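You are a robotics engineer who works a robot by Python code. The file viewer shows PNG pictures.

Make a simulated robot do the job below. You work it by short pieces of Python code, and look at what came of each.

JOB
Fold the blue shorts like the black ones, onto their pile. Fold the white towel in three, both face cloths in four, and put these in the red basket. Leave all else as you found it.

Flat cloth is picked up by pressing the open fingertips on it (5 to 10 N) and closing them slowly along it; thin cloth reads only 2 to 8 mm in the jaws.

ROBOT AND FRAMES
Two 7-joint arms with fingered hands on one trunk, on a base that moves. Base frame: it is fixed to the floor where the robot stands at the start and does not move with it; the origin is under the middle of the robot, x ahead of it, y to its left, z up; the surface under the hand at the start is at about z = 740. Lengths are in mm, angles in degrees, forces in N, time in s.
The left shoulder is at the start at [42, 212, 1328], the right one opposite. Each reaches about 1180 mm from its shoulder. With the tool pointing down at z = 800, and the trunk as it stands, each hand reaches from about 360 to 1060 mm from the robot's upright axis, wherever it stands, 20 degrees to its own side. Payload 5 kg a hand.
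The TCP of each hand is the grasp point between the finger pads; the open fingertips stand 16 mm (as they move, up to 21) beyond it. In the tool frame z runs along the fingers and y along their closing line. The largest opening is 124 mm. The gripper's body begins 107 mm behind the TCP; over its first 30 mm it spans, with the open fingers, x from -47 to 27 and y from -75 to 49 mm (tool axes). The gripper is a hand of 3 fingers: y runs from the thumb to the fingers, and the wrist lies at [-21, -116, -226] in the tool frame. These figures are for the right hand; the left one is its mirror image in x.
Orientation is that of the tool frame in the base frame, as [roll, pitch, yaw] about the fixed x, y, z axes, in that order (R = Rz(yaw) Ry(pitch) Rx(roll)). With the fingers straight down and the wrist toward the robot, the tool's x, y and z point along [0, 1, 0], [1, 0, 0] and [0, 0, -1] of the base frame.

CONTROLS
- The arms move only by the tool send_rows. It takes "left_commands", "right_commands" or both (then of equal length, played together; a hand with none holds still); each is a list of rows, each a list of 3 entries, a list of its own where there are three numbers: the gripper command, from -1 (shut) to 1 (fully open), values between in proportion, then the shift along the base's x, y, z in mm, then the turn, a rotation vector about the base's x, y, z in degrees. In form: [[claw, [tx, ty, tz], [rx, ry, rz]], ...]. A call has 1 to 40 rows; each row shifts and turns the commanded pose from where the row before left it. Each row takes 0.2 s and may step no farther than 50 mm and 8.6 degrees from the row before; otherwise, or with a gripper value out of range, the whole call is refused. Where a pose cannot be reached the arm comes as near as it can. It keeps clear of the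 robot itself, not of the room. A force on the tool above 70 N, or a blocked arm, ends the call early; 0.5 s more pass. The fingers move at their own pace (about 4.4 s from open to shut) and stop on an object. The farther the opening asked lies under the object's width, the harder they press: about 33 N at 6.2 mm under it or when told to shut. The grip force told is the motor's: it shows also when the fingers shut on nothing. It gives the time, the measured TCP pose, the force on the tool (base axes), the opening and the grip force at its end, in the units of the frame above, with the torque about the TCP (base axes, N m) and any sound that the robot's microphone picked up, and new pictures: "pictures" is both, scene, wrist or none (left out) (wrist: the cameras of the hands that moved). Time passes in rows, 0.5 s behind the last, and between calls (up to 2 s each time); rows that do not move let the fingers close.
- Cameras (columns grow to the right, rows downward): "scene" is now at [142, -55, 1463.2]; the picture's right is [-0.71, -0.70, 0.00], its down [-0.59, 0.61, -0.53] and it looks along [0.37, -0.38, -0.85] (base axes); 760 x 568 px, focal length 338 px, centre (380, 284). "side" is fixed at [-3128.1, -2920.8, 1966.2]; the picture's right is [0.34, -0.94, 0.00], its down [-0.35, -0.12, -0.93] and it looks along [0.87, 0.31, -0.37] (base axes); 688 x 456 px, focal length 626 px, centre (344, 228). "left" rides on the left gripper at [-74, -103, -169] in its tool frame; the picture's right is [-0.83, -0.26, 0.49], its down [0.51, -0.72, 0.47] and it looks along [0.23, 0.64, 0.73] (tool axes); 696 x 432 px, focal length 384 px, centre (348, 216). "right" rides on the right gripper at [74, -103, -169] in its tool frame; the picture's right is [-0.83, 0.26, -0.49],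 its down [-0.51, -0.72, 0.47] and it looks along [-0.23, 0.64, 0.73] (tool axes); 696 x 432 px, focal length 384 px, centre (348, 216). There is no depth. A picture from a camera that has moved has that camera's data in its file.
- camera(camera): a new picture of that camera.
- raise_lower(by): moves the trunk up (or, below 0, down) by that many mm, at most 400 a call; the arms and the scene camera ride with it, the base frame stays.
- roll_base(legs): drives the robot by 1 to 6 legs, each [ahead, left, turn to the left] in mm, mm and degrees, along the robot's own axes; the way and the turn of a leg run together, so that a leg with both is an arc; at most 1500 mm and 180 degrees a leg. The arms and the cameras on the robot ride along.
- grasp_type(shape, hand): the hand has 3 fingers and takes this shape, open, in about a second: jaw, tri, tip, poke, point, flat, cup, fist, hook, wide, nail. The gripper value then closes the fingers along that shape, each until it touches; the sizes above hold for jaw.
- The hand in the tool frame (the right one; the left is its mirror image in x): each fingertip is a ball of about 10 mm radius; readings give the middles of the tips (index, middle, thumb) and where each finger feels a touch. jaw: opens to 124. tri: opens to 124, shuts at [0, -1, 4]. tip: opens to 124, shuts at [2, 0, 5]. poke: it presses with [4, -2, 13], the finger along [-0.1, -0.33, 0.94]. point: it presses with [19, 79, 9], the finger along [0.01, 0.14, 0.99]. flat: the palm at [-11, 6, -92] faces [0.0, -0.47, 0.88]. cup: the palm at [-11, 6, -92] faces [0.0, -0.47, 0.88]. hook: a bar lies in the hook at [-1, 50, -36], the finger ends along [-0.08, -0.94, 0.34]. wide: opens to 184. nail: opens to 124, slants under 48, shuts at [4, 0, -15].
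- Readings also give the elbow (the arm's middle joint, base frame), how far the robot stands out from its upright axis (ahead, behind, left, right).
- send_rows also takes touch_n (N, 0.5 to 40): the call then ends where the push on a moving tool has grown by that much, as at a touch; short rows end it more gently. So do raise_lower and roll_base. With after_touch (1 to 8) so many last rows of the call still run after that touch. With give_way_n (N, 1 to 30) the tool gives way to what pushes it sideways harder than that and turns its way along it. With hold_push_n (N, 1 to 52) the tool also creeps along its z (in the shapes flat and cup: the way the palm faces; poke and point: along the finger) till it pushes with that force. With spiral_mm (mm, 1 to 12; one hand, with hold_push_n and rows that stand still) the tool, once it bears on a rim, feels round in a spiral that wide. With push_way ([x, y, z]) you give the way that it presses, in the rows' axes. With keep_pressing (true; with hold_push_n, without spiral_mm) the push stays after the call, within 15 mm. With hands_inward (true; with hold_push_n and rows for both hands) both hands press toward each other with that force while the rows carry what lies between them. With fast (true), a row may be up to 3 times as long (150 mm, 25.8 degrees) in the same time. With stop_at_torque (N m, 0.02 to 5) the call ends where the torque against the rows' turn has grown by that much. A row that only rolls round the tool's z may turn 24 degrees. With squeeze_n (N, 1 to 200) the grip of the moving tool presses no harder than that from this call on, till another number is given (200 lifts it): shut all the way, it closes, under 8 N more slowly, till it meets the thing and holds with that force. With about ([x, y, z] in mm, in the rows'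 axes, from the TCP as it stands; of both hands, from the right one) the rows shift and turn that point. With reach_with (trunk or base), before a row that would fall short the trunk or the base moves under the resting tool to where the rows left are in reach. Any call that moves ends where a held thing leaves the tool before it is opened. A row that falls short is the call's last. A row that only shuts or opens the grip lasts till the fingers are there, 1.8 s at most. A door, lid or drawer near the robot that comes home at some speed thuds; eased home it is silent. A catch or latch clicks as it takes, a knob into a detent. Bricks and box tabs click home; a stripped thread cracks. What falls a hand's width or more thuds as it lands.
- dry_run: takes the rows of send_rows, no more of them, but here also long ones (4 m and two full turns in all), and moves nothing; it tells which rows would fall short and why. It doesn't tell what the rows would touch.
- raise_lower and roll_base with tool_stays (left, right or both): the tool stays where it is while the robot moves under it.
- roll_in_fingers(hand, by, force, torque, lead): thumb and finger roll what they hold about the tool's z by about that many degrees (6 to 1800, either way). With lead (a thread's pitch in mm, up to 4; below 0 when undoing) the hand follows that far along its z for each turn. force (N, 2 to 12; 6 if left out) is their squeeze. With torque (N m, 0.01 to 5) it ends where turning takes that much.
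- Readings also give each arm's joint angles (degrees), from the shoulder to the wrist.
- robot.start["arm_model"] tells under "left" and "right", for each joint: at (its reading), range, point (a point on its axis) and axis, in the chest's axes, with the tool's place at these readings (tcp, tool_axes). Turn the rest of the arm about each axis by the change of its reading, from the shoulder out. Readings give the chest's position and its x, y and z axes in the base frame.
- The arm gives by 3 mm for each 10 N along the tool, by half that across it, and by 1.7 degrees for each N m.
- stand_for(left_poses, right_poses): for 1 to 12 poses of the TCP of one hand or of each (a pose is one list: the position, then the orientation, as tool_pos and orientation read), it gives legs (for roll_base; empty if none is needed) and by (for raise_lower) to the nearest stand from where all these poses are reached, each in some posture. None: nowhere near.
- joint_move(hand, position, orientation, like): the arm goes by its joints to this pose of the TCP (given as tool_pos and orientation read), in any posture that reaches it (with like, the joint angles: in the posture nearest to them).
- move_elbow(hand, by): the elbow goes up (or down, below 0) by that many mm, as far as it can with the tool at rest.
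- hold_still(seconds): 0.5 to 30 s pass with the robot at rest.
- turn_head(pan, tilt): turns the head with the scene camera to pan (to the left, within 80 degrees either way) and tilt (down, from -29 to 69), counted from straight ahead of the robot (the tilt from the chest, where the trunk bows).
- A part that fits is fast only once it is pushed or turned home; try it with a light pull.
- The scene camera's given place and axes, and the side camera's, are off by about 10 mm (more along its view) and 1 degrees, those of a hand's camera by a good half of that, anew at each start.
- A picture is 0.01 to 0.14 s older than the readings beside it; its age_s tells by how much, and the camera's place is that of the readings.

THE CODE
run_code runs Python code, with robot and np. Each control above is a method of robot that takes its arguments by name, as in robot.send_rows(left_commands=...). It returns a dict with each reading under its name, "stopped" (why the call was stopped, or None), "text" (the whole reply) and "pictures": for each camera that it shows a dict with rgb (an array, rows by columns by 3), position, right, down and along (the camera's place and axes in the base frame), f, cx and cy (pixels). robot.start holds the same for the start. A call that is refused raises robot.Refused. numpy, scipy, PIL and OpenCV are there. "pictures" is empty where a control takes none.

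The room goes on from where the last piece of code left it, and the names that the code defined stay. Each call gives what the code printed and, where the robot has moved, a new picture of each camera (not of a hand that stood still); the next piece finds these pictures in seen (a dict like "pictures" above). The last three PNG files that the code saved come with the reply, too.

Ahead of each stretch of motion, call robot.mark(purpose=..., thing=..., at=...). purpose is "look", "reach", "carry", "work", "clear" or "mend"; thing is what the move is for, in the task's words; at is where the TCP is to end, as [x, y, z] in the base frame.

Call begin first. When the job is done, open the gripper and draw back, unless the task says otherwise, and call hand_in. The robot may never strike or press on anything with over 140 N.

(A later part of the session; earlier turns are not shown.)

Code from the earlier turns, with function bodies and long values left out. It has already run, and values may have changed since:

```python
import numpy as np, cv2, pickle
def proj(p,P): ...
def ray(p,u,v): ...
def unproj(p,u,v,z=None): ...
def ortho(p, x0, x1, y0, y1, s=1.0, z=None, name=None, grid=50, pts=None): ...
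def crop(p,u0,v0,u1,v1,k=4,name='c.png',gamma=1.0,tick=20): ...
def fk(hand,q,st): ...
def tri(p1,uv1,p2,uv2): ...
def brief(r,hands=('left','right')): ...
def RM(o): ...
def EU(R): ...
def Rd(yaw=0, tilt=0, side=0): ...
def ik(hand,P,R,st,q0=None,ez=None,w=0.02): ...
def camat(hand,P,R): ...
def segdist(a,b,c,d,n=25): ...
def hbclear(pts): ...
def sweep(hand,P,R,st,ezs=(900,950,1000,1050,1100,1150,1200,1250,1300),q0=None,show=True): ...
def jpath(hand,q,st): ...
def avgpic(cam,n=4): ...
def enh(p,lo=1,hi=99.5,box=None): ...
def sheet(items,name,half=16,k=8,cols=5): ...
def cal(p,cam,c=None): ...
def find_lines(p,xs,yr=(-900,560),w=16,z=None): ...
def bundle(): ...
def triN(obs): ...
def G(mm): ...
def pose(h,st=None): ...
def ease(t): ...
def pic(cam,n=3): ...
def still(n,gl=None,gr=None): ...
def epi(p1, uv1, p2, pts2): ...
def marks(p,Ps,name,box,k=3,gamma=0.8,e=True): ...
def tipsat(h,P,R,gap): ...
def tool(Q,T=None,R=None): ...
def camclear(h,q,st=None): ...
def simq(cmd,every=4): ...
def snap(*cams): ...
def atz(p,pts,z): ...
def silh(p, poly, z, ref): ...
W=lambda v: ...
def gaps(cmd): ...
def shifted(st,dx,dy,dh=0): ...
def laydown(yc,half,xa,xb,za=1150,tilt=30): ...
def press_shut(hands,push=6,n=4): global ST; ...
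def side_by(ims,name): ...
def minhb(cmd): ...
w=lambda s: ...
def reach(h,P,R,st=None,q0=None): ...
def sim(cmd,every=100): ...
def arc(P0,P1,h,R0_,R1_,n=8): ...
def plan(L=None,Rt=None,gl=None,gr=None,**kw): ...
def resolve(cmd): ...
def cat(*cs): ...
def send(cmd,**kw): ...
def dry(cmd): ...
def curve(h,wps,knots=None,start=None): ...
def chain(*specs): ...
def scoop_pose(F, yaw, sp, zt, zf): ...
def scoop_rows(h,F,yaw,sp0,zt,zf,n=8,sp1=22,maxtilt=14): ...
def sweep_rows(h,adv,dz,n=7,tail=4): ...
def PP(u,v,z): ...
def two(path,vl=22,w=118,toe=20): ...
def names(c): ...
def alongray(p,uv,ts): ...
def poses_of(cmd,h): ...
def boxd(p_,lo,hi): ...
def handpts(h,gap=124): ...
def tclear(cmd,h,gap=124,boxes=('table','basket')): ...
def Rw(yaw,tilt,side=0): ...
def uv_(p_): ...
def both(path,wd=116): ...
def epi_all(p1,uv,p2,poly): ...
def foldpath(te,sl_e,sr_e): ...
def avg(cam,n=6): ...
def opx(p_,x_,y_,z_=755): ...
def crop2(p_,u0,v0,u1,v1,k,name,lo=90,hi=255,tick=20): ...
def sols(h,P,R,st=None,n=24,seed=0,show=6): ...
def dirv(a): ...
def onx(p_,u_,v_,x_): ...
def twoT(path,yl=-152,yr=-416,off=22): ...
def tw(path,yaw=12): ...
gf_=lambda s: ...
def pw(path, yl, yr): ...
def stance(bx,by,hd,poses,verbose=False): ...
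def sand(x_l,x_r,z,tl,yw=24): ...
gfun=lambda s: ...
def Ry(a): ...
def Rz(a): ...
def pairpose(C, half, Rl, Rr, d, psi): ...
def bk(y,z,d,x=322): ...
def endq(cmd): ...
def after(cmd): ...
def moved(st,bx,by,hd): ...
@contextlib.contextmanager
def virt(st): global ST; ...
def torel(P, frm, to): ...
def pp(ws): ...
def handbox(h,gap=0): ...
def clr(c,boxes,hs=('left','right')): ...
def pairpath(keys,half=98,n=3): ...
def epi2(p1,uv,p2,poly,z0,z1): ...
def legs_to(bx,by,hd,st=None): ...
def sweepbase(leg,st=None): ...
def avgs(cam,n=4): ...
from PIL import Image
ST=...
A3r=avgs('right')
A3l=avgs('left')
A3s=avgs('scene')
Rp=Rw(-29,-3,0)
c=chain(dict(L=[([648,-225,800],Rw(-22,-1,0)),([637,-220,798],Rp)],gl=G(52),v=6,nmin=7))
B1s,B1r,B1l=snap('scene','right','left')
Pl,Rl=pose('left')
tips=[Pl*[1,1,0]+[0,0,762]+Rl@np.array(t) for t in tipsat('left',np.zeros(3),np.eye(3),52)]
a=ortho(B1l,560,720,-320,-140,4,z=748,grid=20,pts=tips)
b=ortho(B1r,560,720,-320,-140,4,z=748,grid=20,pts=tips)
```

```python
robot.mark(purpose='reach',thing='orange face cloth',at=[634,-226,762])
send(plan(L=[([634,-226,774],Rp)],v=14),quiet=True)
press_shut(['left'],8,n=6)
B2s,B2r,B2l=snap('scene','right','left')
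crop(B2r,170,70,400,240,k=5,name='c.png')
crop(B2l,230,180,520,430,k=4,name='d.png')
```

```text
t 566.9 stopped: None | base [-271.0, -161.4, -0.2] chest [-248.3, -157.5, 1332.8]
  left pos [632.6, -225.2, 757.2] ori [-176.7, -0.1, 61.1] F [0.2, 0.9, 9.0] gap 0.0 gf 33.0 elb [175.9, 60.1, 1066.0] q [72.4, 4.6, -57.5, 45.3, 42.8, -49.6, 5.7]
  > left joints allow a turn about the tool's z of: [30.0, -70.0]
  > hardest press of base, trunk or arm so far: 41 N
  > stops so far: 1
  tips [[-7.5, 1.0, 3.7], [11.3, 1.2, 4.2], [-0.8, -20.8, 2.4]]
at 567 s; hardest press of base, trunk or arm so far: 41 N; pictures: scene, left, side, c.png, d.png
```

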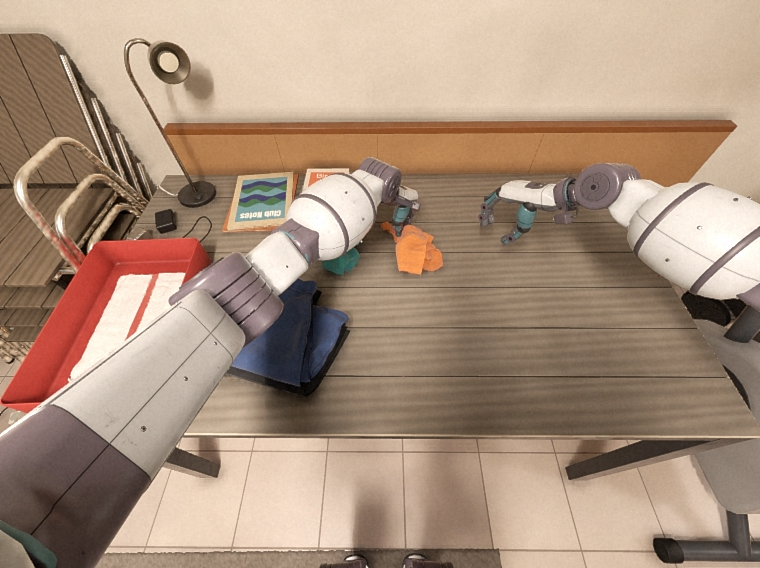

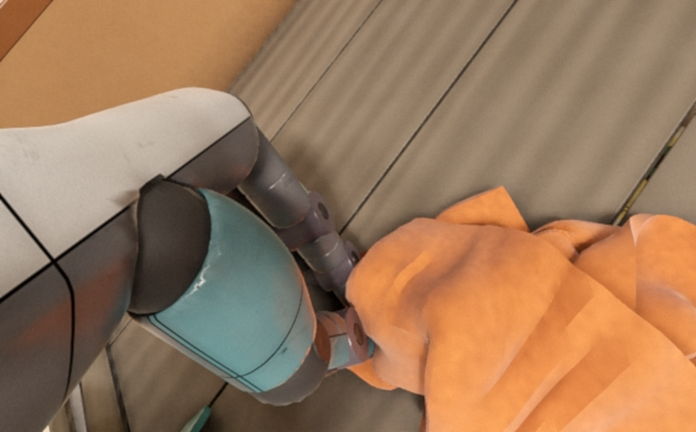

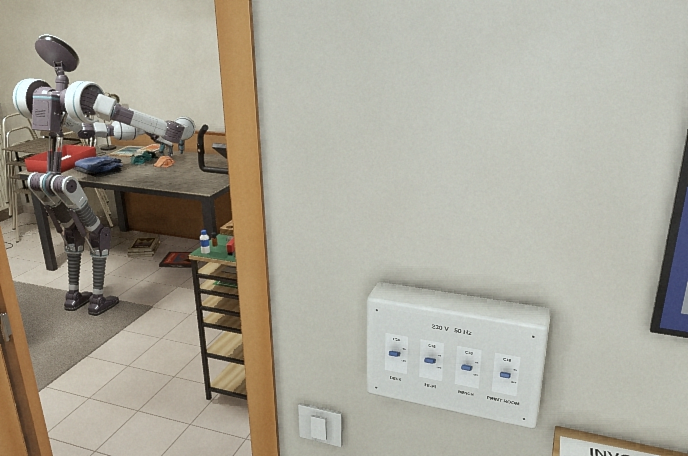

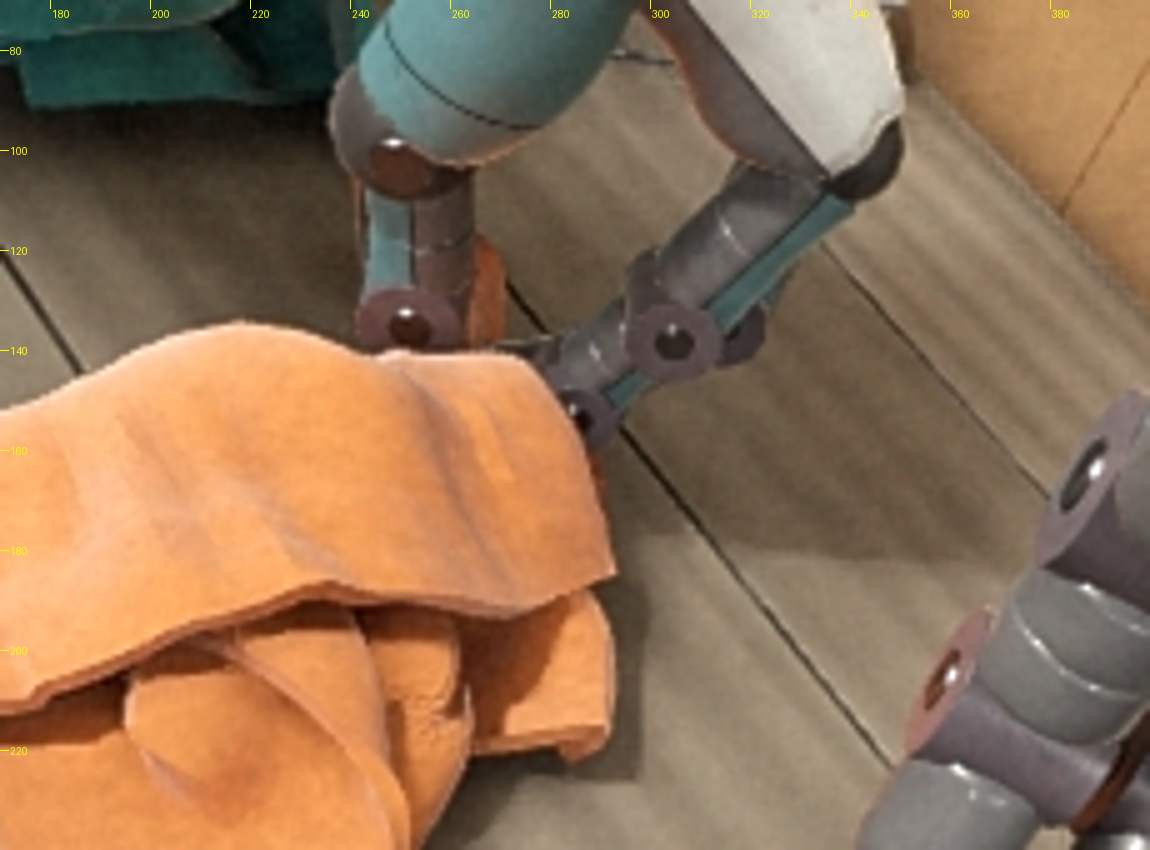

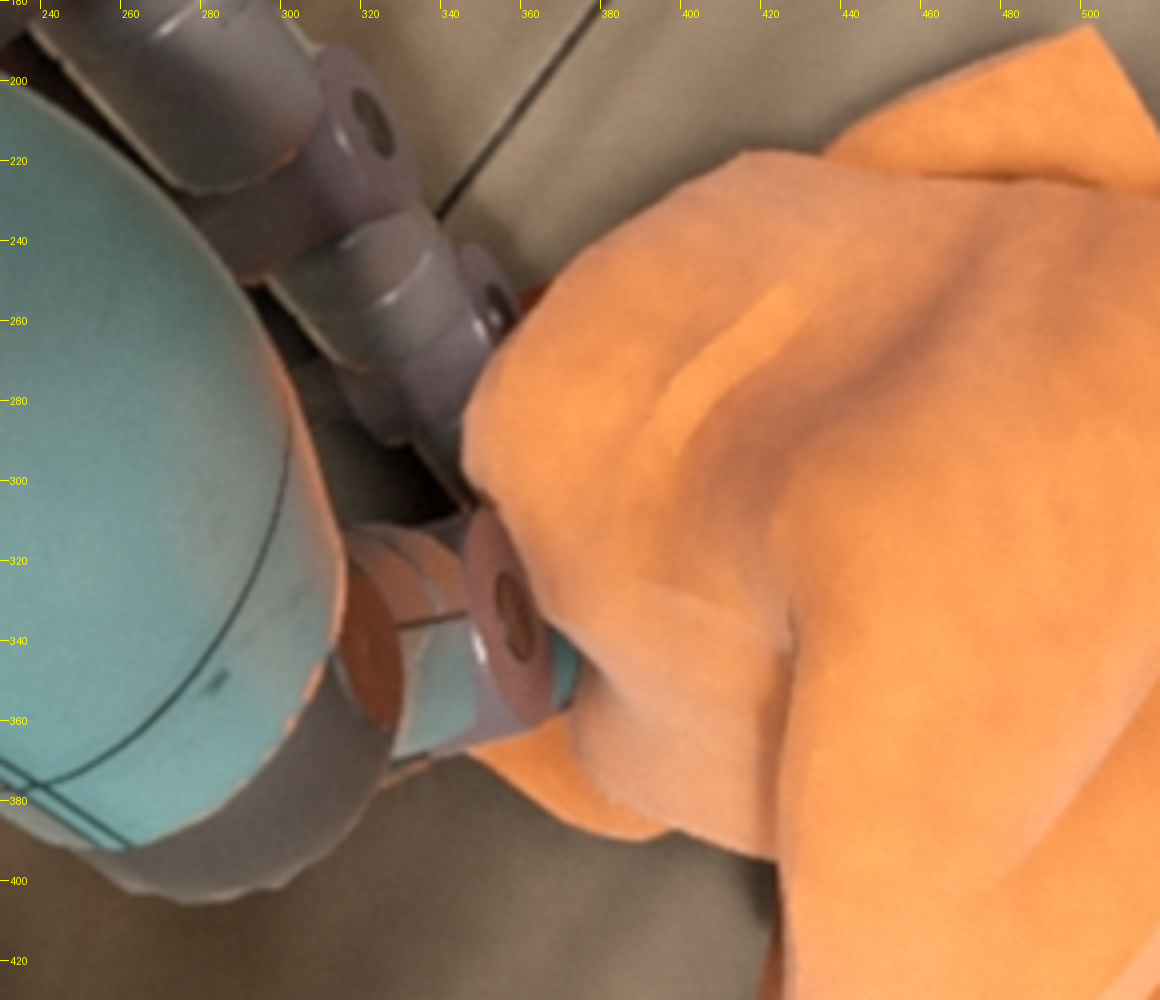

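```python
robot.mark(purpose='carry',thing='orange face cloth',at=[430,-215,1085])
c=plan(L=[([625,-225,800],Rw(-29,0,0)),([540,-222,940],Rw(-29,15,0)),([430,-215,1085],Rw(-29,35,0))],v=34)
print(sim(c,6))
rows=c['left_commands']
z=np.cumsum([r_[1][2] for r_ in rows]);k=int(np.argmax(z>45))+1;print(k,len(rows))
c1=plan(L=[([625,-225,800],Rw(-29,0,0))],v=16)
send(c1);print(ST['left_fingertips'])
B3s,B3r,B3l=snap('scene','right','left')
tp=ST['left_fingertips']
if tp[0][1]-tp[2][1]>15 and ST['left_grasp_force']>30:
    c=plan(L=[([545,-222,940],Rw(-29,15,0)),([430,-215,1085],Rw(-29,35,0))],v=38)
    if sim(c): send(c);print(ST['left_fingertips'])
crop(B3r,100,50,400,280,k=4,name='c.png')
```

```text
left 5 [ 586. -224.  876.] [ 67.  17. -55.  78.  34. -56.  20.] elb [ 142.  162. 1042.]
   left 11 [ 471. -218. 1035.] [ 58.  27. -48. 113.  18. -59.  34.] elb [  77.  245. 1009.]
   left 15 [ 430. -215. 1085.] [ 55.  28. -46. 122.  13. -60.  37.] elb [ 57. 258. 999.]
  rows 16 {'err': 0, 'hb': 266, 'arms': 143, 'cam': 80, 'low': 192}
True
4 16
t 568.3 stopped: None | base [-271.0, -161.4, -0.2] chest [-247.2, -157.6, 1332.9]
  left pos [624.7, -224.1, 795.3] ori [179.7, 0.0, 60.7] F [-0.1, -0.2, -0.6] gap 0.0 gf 32.6 elb [167.0, 98.2, 1056.0] q [70.8, 9.1, -56.7, 56.6, 39.9, -51.7, 10.2]
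  > left joints allow a turn about the tool's z of: [50.0, -90.0]
  > hardest press of base, trunk or arm so far: 41 N
  > stops so far: 1
[[-7.5, 1.0, 3.7], [11.3, 1.4, 5.0], [-0.2, -21.2, 3.3]]
   left 12 [ 430. -215. 1085.] [ 55.  28. -45. 122.  13. -60.  36.] elb [ 56. 257. 997.]
  rows 13 {'err': 0, 'hb': 266, 'arms': 150, 'cam': 84, 'low': 199}
t 571.4 stopped: None | base [-271.0, -161.4, -0.2] chest [-246.9, -157.8, 1332.6]
  left pos [430.5, -215.5, 1084.6] ori [145.3, 0.1, 61.2] F [0.0, -0.4, -0.5] gap 0.0 gf 33.1 elb [61.0, 261.0, 1003.0] q [56.0, 28.9, -46.5, 122.3, 13.0, -60.1, 37.8]
  > left joints allow a turn about the tool's z of: [290.0, -110.0]
  > hardest press of base, trunk or arm so far: 41 N
  > stops so far: 1
[[-8.2, 1.7, 5.0], [11.7, 2.0, 4.6], [-0.3, -20.5, 3.3]]
at 571 s; hardest press of base, trunk or arm so far: 41 N; pictures: scene, left, side, c.png
```

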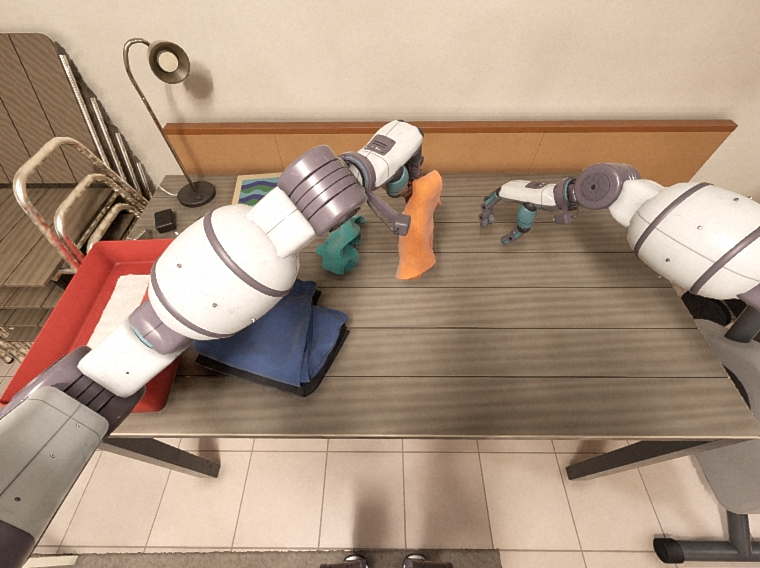

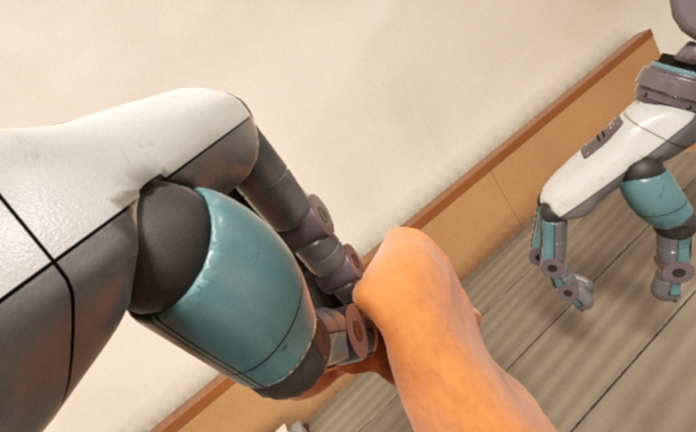

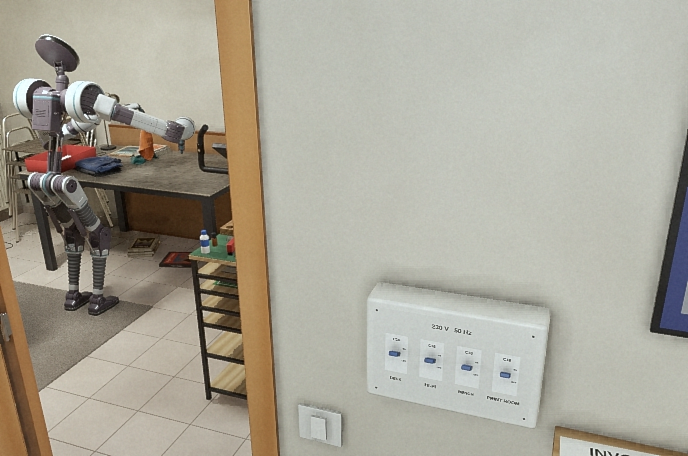

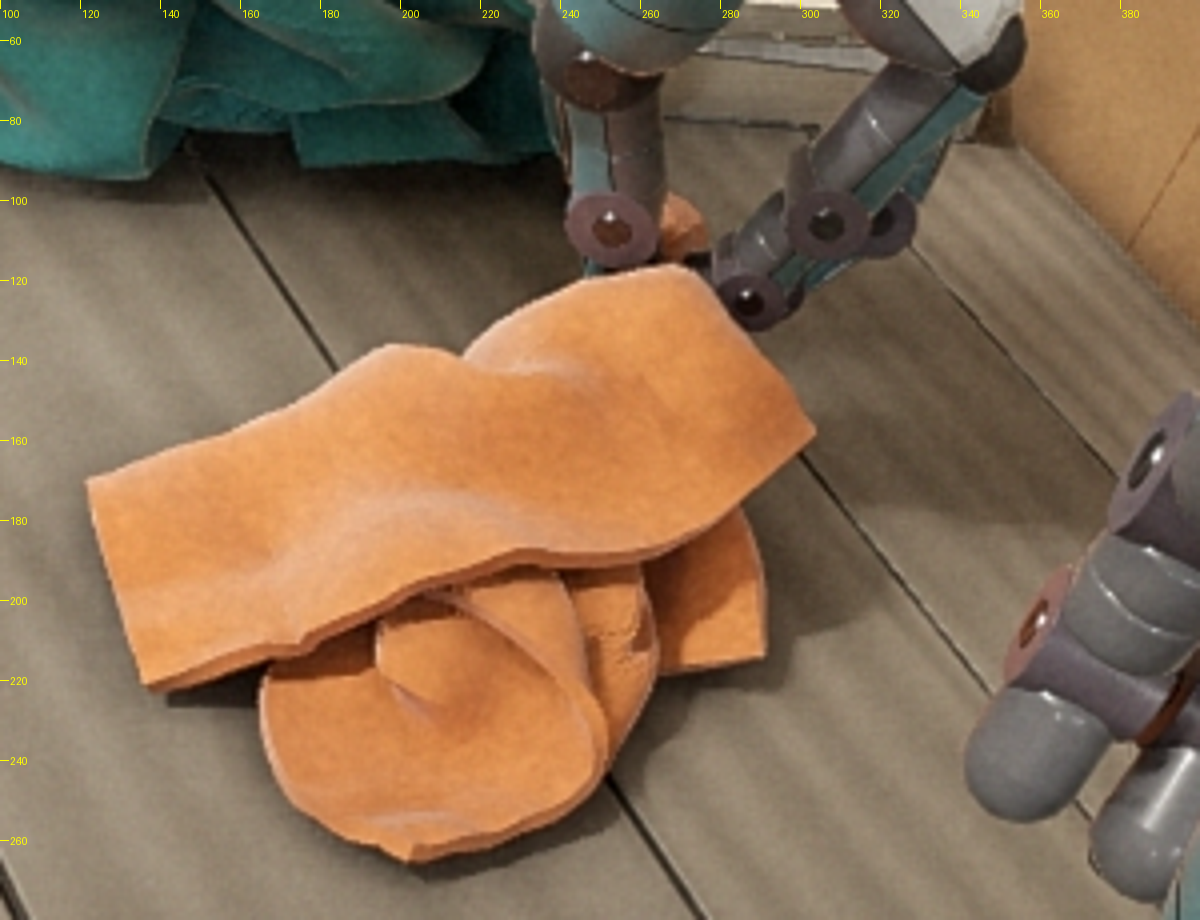

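```python
C1s=avgs('scene');C1r=avgs('right');C1l=avgs('left')
sd=[robot.camera(camera='side')['pictures']['side'] for _ in range(4)]
C1d=dict(sd[0]);C1d['rgb']=np.mean([p_['rgb'] for p_ in sd],0).astype('u1')
a=crop(C1s,370,150,470,290,k=7,name='c.png',tick=10)
b=crop(C1d,120,110,180,180,k=14,name='c.png',tick=10)
side_by([a,b],'c.png')
Image.fromarray(C1r['rgb']).resize((1392,864),Image.LANCZOS).save('r.png')
print(C1s['position'],C1d['position'],C1l['position'],C1r['position'])
```

```text
[ -91.59653284 -153.55501002 1467.11795669] [-3128.1 -2920.8  1966.2] [ 237.05096972 -192.20143828 1165.47683764] [ 361.15811902 -477.31758883 1033.47134208]
at 573 s; hardest press of base, trunk or arm so far: 41 N; pictures: c.png, r.png
```

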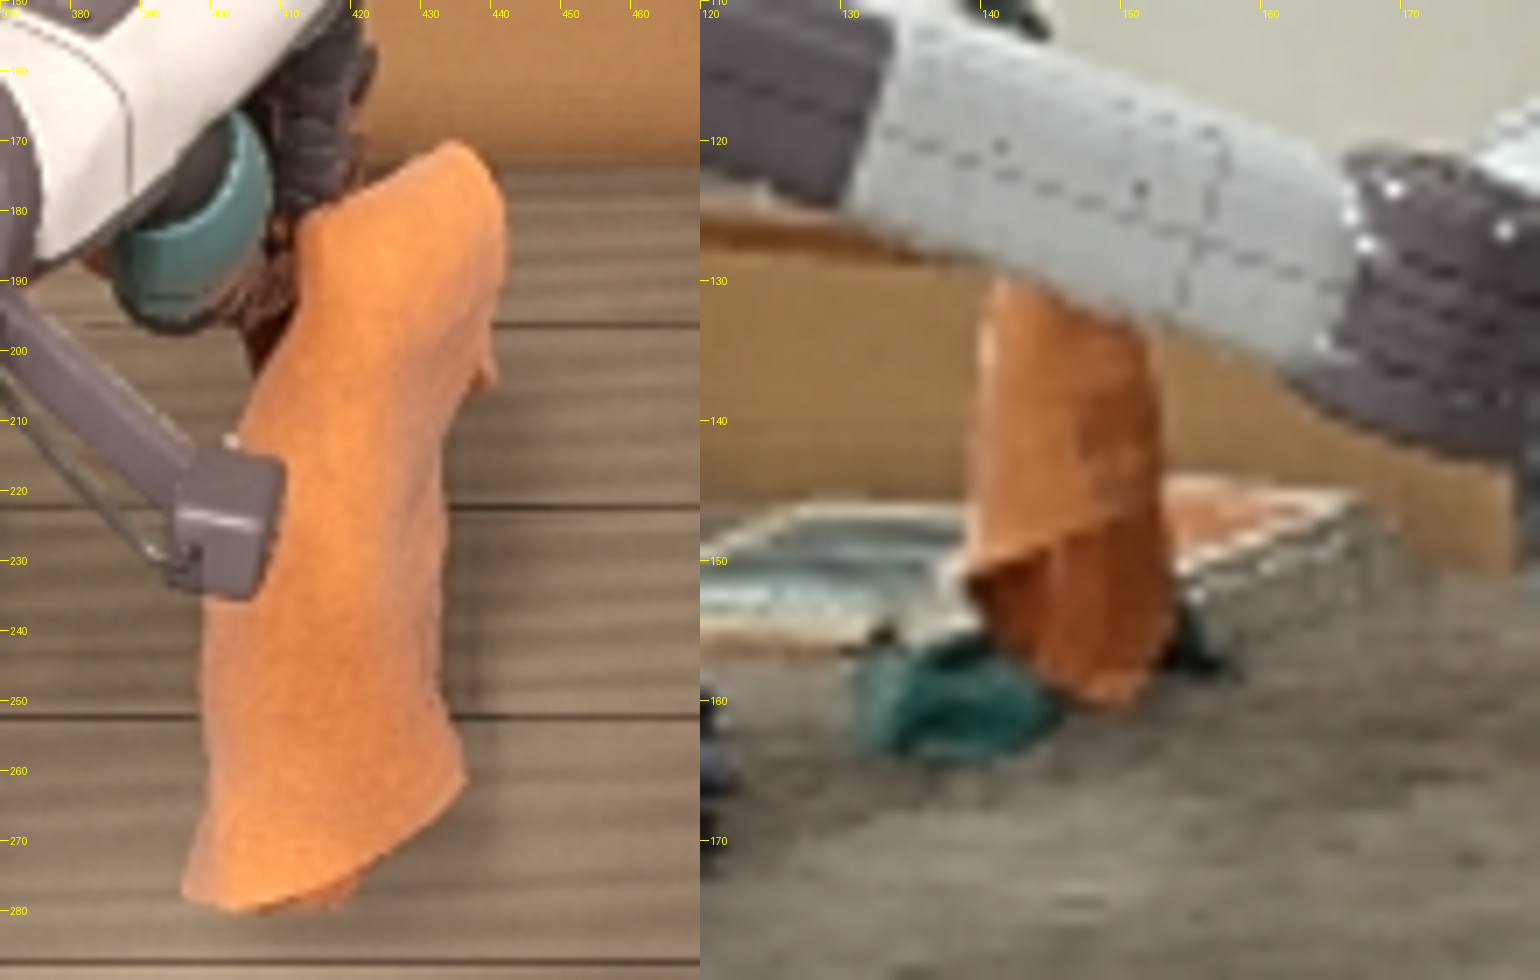

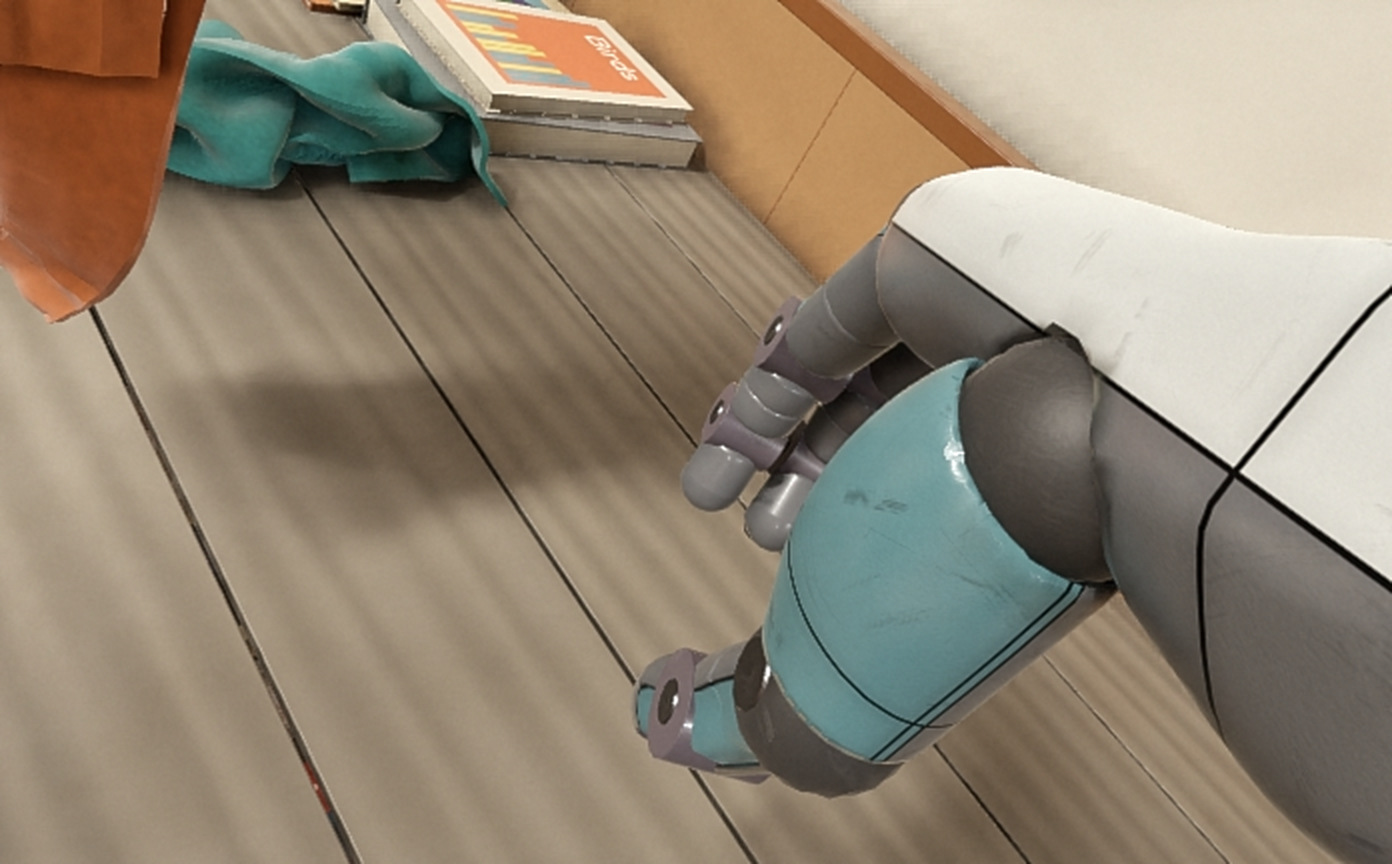

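```python
print('P1',triN([(C1s,(436.7,261.3)),(C1r,(79.5,38))]))
for uv in [(52,38),(25,35),(1,32.5)]:
    print(uv,epi2(C1r,uv,C1s,[(436.7,261.3),(433,265),(427,270),(420,274),(412,278),(403,280),(396,277)],780,1000))
print('P1 edge',epi2(C1r,(82,3),C1s,[(436.7,261.3),(435,255),(433,249),(433,235),(433.5,225),(433,213)],780,1100))
a=crop(C1r,0,0,130,180,k=6,name='c.png',tick=10,gamma=.7)
```

```text
P1 (array([ 406.1, -279.9,  904.8]), [[-1.3, -9.5], [-38.1, 26.9]])
(52, 38) ([412.0, -276.0, 916.0], np.float64(15.2))
(25, 35) ([402.0, -275.0, 916.0], np.float64(12.0))
(1, 32.5) ([394.0, -275.0, 916.0], np.float64(9.3))
P1 edge ([425.0, -274.0, 933.0], np.float64(0.2))
at 573 s; hardest press of base, trunk or arm so far: 41 N; pictures: c.png
```

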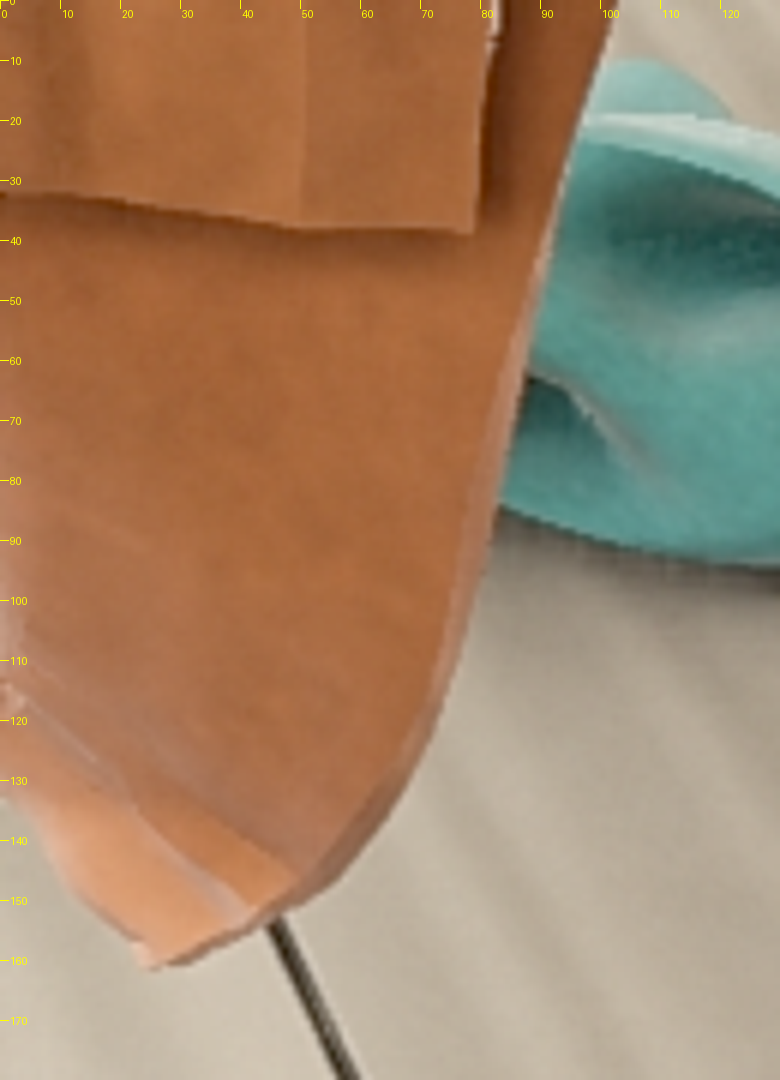

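```python
Pl,Rl=pose('left')
print('TCP left in side',proj(C1d,Pl)[0], 'right TCP',proj(C1d,pose('right')[0])[0])
for z in (840,860,880,900,920,940):
    q=unproj(C1s,436.7,261.3,z);print('P1 ray',q.round(),proj(C1r,q)[0].round(),proj(C1d,q)[0].round(1),proj(C1l,q)[0].round())
for z in (840,860,880,900,920,940):
    q=unproj(C1s,396,277,z);print('fold ray',q.round(),proj(C1r,q)[0].round(),proj(C1d,q)[0].round(1))
for z in (840,860,880,900,920,940):
    q=unproj(C1r,79.5,38,z);print('R corner',q.round(),proj(C1s,q)[0].round(),proj(C1d,q)[0].round(1))
for z in (760,780,800,820):
    q=unproj(C1r,25,161,z);print('R low',q.round(),proj(C1s,q)[0].round(),proj(C1d,q)[0].round(1))
print('teal corner',proj(C1d,np.array([668,-120,742.]))[0],'book corner',proj(C1d,unproj(C1r,346,55,780))[0])
I=crop(C1d,100,100,200,190,k=12,name='c.png',tick=10)
```

```text
TCP left in side [147.24554653 117.58885949] right TCP [184.06713647 147.28659124]
P1 ray [ 433. -294.  840.] [113. 175.] [161.1 153.3] [603. 475.]
P1 ray [ 416. -290.  860.] [ 77. 149.] [158.8 151. ] [611. 477.]
P1 ray [ 399. -285.  880.] [ 33. 116.] [156.5 148.7] [621. 480.]
P1 ray [ 383. -281.  900.] [-24.  74.] [154.1 146.4] [632. 484.]
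P1 ray [ 366. -276.  920.] [-98.  19.] [151.8 144. ] [646. 488.]
P1 ray [ 349. -272.  940.] [-201.  -57.] [149.4 141.7] [663. 494.]
fold ray [ 387. -194.  840.] [-34.  76.] [144.9 153.6]
fold ray [ 372. -192.  860.] [-80.  42.] [143.  151.3]
fold ray [ 357. -191.  880.] [-137.    1.] [141.1 149. ]
fold ray [ 342. -190.  900.] [-209.  -52.] [139.2 146.7]
fold ray [ 326. -188.  920.] [-305. -121.] [137.3 144.3]
fold ray [ 311. -187.  940.] [-436. -216.] [135.4 141.9]
R corner [ 464. -142.  840.] [374. 253.] [145.4 150.4]
R corner [ 453. -177.  860.] [388. 250.] [148.3 148.4]
R corner [ 443. -212.  880.] [403. 248.] [151.2 146.3]
R corner [ 432. -246.  900.] [419. 245.] [154.2 144.3]
R corner [ 421. -281.  920.] [436. 242.] [157.2 142.2]
R corner [ 411. -316.  940.] [454. 239.] [160.2 140.1]
R low [ 410. -189.  760.] [393. 289.] [147.7 163.9]
R low [ 407. -210.  780.] [401. 285.] [149.5 161.5]
R low [ 403. -231.  800.] [410. 282.] [151.5 159.1]
R low [ 399. -252.  820.] [420. 278.] [153.4 156.7]
teal corner [161.33715069 156.38442244] book corner [169.82606019 143.0322606 ]
at 573 s; hardest press of base, trunk or arm so far: 41 N; pictures: c.png
```

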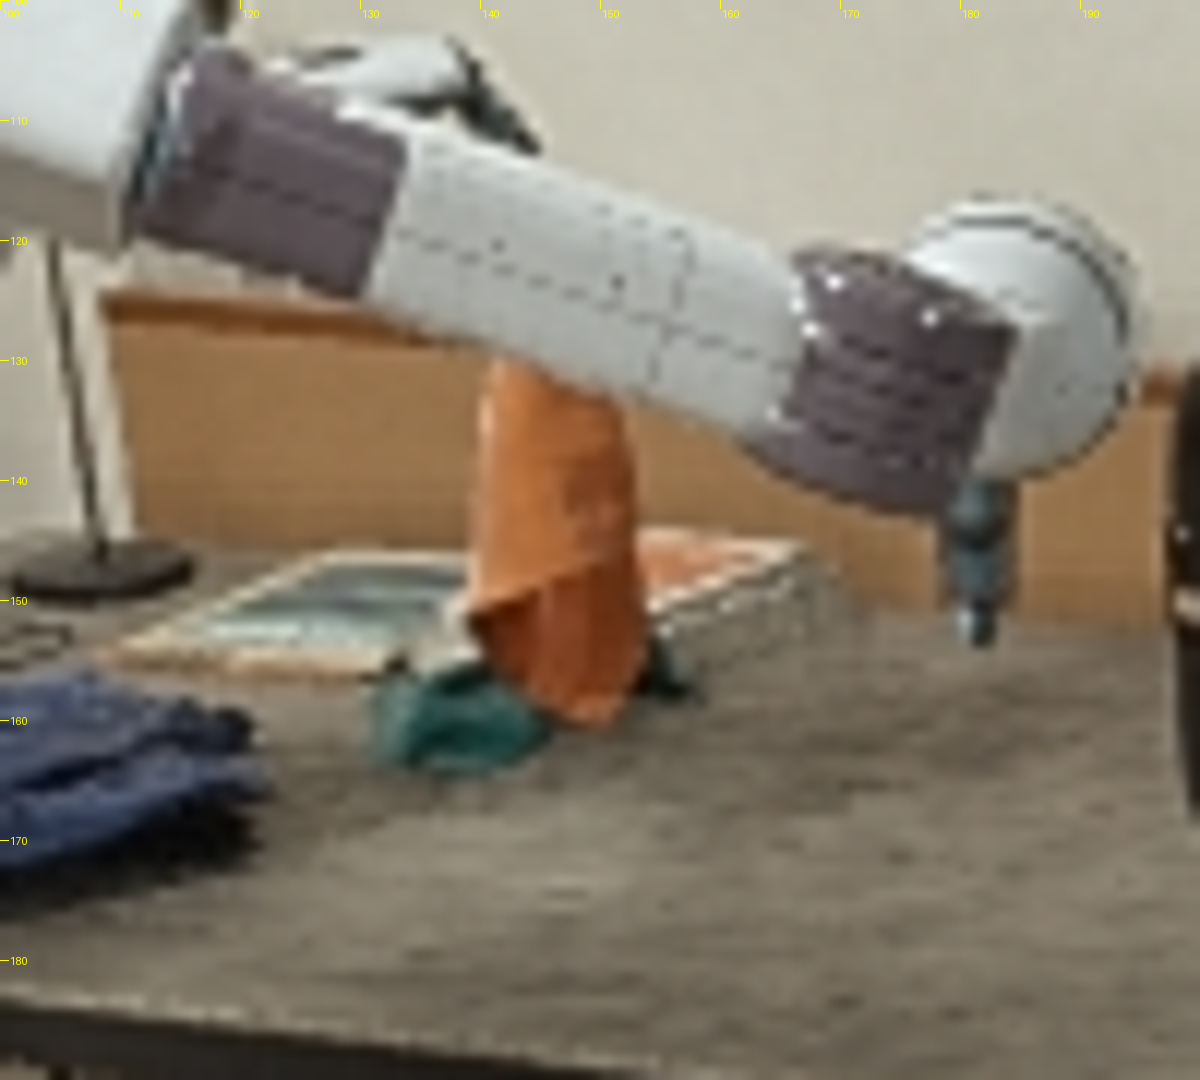

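```python
Rq=Rw(0,-10,78)
q=reach('right',[368,-345,945],Rq); reach('right',[368,-255,930],Rq,q0=q)
c=plan(Rt=[([430,-410,915],Rw(18,0,42)),([366,-345,945],Rq)],gr=G(54))
ok=sim(c,4)
if ok:
    robot.mark(purpose='reach',thing='orange face cloth',at=[366,-345,945])
    send(c)
    C2s=avgs('scene');C2r=avgs('right');C2l=avgs('left')
    Image.fromarray(C2r['rgb']).resize((1392,864),Image.LANCZOS).save('r.png')
    crop(C2s,380,160,520,300,k=7,name='c.png',tick=10)
```

```text
right [ 368 -345  945] [ 34.  59. -38. 104. 128. -23.  14.] err 0.0 0.0 elb [-127. -769. 1080.] wr [ 258. -570.  991.] cam 99 hb 229
   right [ 368 -255  930] [ 45.  56. -54. 106. 118. -13.  25.] err 0.0 0.0 elb [ -79. -749. 1074.] wr [ 258. -480.  976.] cam 97 hb 244
   right 3 [ 467. -429.  897.] [ 61.  56. -54.  90.  95. -43.  -8.] elb [ -16. -752. 1131.]
   right 7 [ 414. -398.  923.] [ 53.  60. -49.  94. 113. -39.   5.] elb [ -59. -770. 1123.]
   right 11 [ 372. -353.  942.] [ 38.  61. -42. 103. 129. -25.  11.] elb [-116. -775. 1096.]
   right 13 [ 366. -345.  945.] [ 36.  60. -41. 104. 131. -22.  12.] elb [-125. -773. 1088.]
  rows 14 {'err': 0, 'hb': 218, 'arms': 157, 'cam': 66, 'low': 195}
t 576.2 stopped: None | base [-271.0, -161.4, -0.2] chest [-246.7, -157.4, 1332.1]
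  right pos [365.2, -344.7, 945.0] ori [-140.5, -74.3, 51.4] F [0.0, 0.0, -0.1] gap 51.8 gf 0.2 elb [-126.1, -773.2, 1088.0] q [35.4, 60.1, -40.4, 104.4, 130.1, -22.0, 12.7]
  > right joints allow a turn about the tool's z of: [180.0, -180.0]
  > hardest press of base, trunk or arm so far: 41 N
  > stops so far: 1
at 576 s; hardest press of base, trunk or arm so far: 41 N; pictures: scene, right, side, r.png, c.png
```

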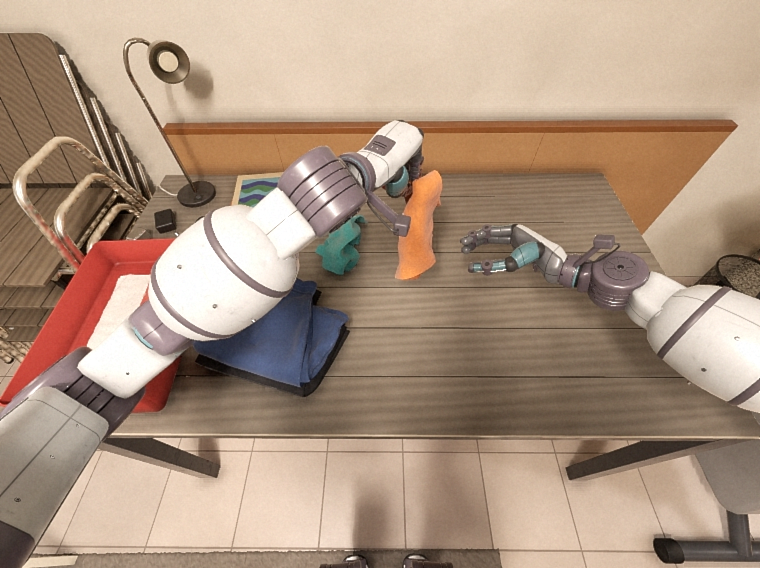

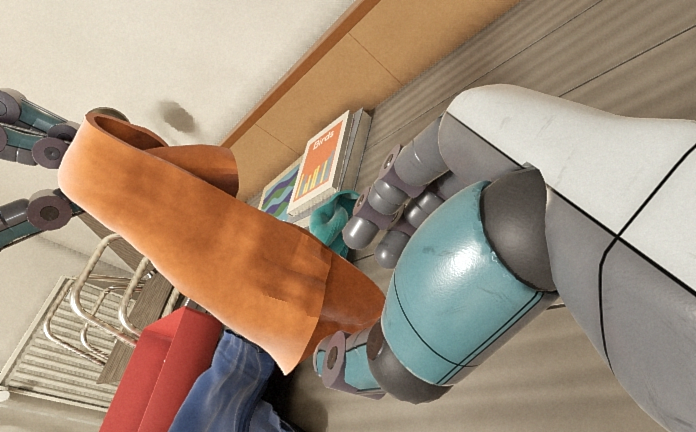

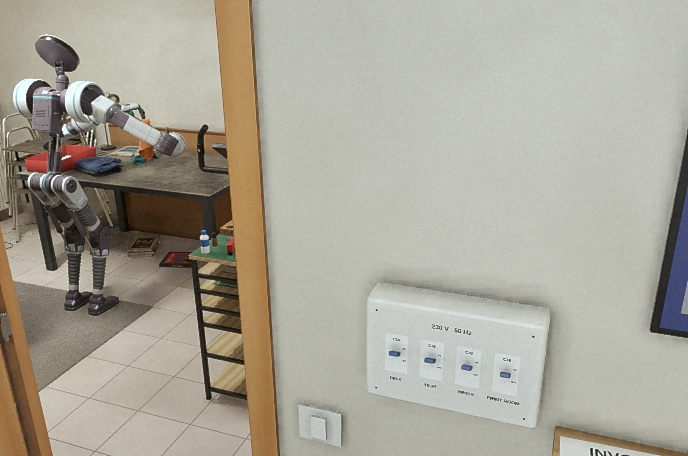

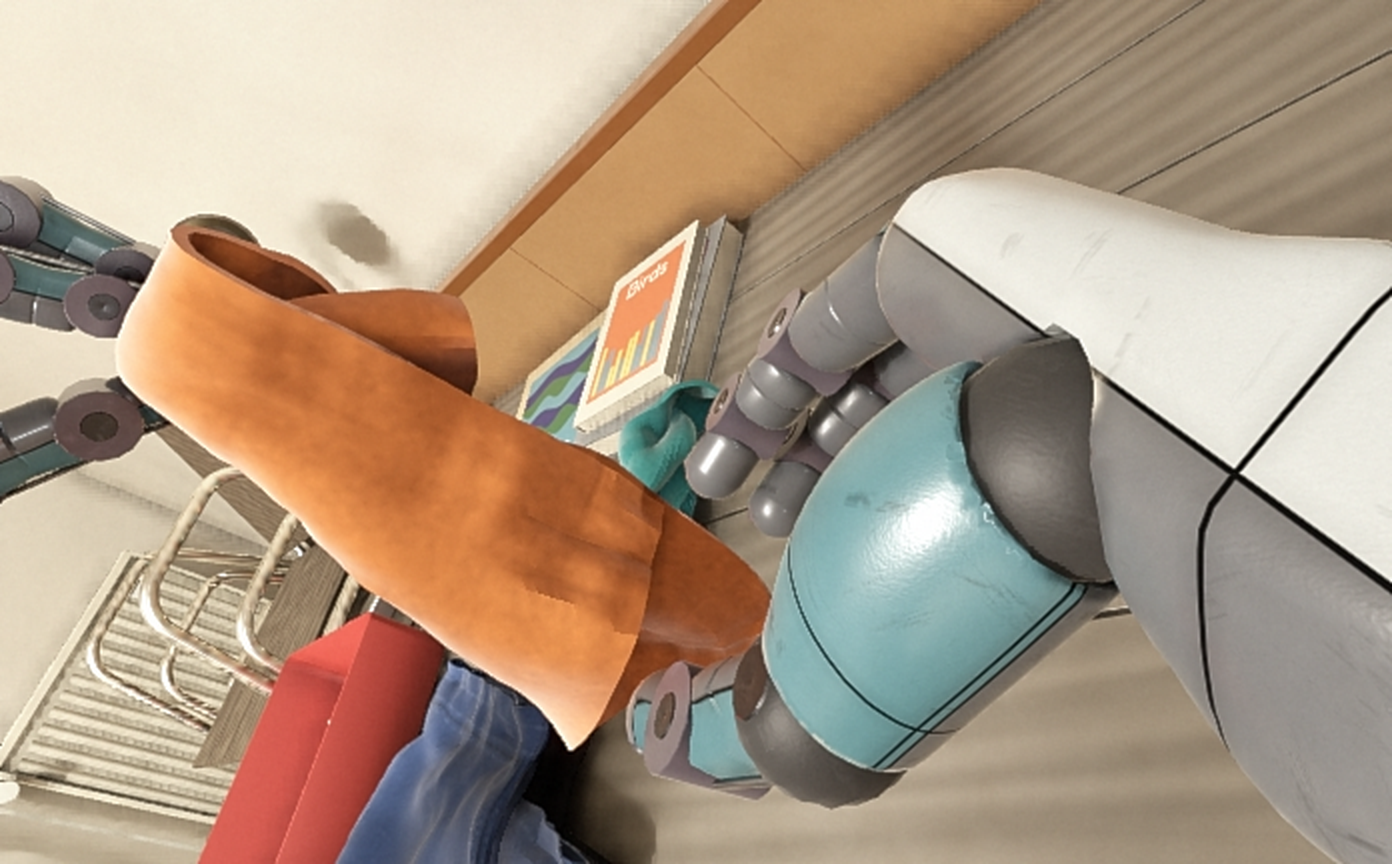

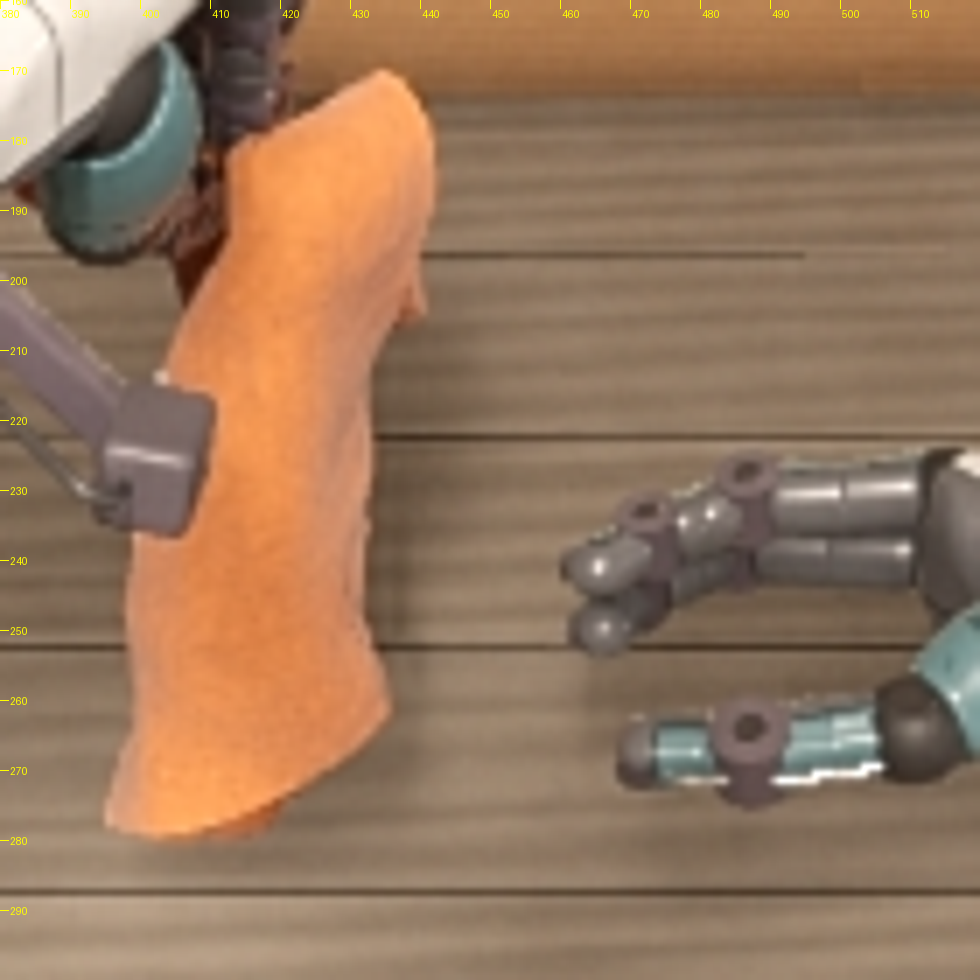

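```python
print('P1',triN([(C2r,(331.5,249.5)),(C1r,(79.5,38))]))
bot=[(331.5,249.5),(330,265),(326.5,279),(324,300),(319,318),(311,335),(300,360),(287,375)]
for uv in [(52,38),(25,35),(1,32.5)]: print(uv,epi2(C1r,uv,C2r,bot,860,960))
for uv in [(435.5,261.5),(427,269.5),(418,274.5),(405,279),(395,277)]: print('s',uv,epi2(C2s,uv,C2r,bot,840,960))
up=[(331.5,249.5),(312,233),(290,223),(262,210),(236,198),(200,180),(143,151),(110,136),(87,117)]
print('up',epi2(C1r,(82,3),C2r,up,880,1000))
for uv in [(432,240),(433,225),(433.5,212),(438,202),(442,190),(441,178),(435,170)]: print('s',uv,epi2(C2s,uv,C2r,up,900,1130))
print('P5',triN([(C2r,(236,196)),(C2s,(440.5,205))]),triN([(C2r,(230,148)),(C2s,(440.5,205))]))
crop(C2r,180,120,400,390,k=5,name='c.png',gamma=.8)
```

```text
P1 (array([ 419.9, -286.7,  925.9]), [[2.7, 1.4], [0.5, -5.2]])
(52, 38) ([422.0, -237.0, 894.0], np.float64(0.0))
(25, 35) ([408.0, -249.0, 902.0], np.float64(0.0))
(1, 32.5) ([397.0, -258.0, 907.0], np.float64(0.1))
s (435.5, 261.5) ([365.0, -273.0, 921.0], np.float64(0.1))
s (427, 269.5) ([349.0, -254.0, 914.0], np.float64(0.2))
s (418, 274.5) ([339.0, -235.0, 910.0], np.float64(0.3))
s (405, 279) ([342.0, -209.0, 892.0], np.float64(5.6))
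s (395, 277) ([360.0, -189.0, 876.0], np.float64(0.0))
up ([420.0, -290.0, 941.0], np.float64(0.1))
s (432, 240) ([429.0, -273.0, 919.0], np.float64(0.7))
s (433, 225) ([433.0, -271.0, 960.0], np.float64(0.1))
s (433.5, 212) ([431.0, -267.0, 998.0], np.float64(0.2))
s (438, 202) ([426.0, -272.0, 1028.0], np.float64(0.2))
s (442, 190) ([423.0, -275.0, 1060.0], np.float64(0.1))
s (441, 178) ([424.0, -269.0, 1086.0], np.float64(0.6))
s (435, 170) ([434.0, -258.0, 1096.0], np.float64(0.1))
P5 (array([ 429.4, -278.2, 1010.5]), [[-3.3, -8.0], [-0.7, 2.9]]) (array([ 444.6, -283.8, 1017.1]), [[5.0, 14.3], [1.7, -4.8]])
at 576 s; hardest press of base, trunk or arm so far: 41 N; pictures: c.png
```

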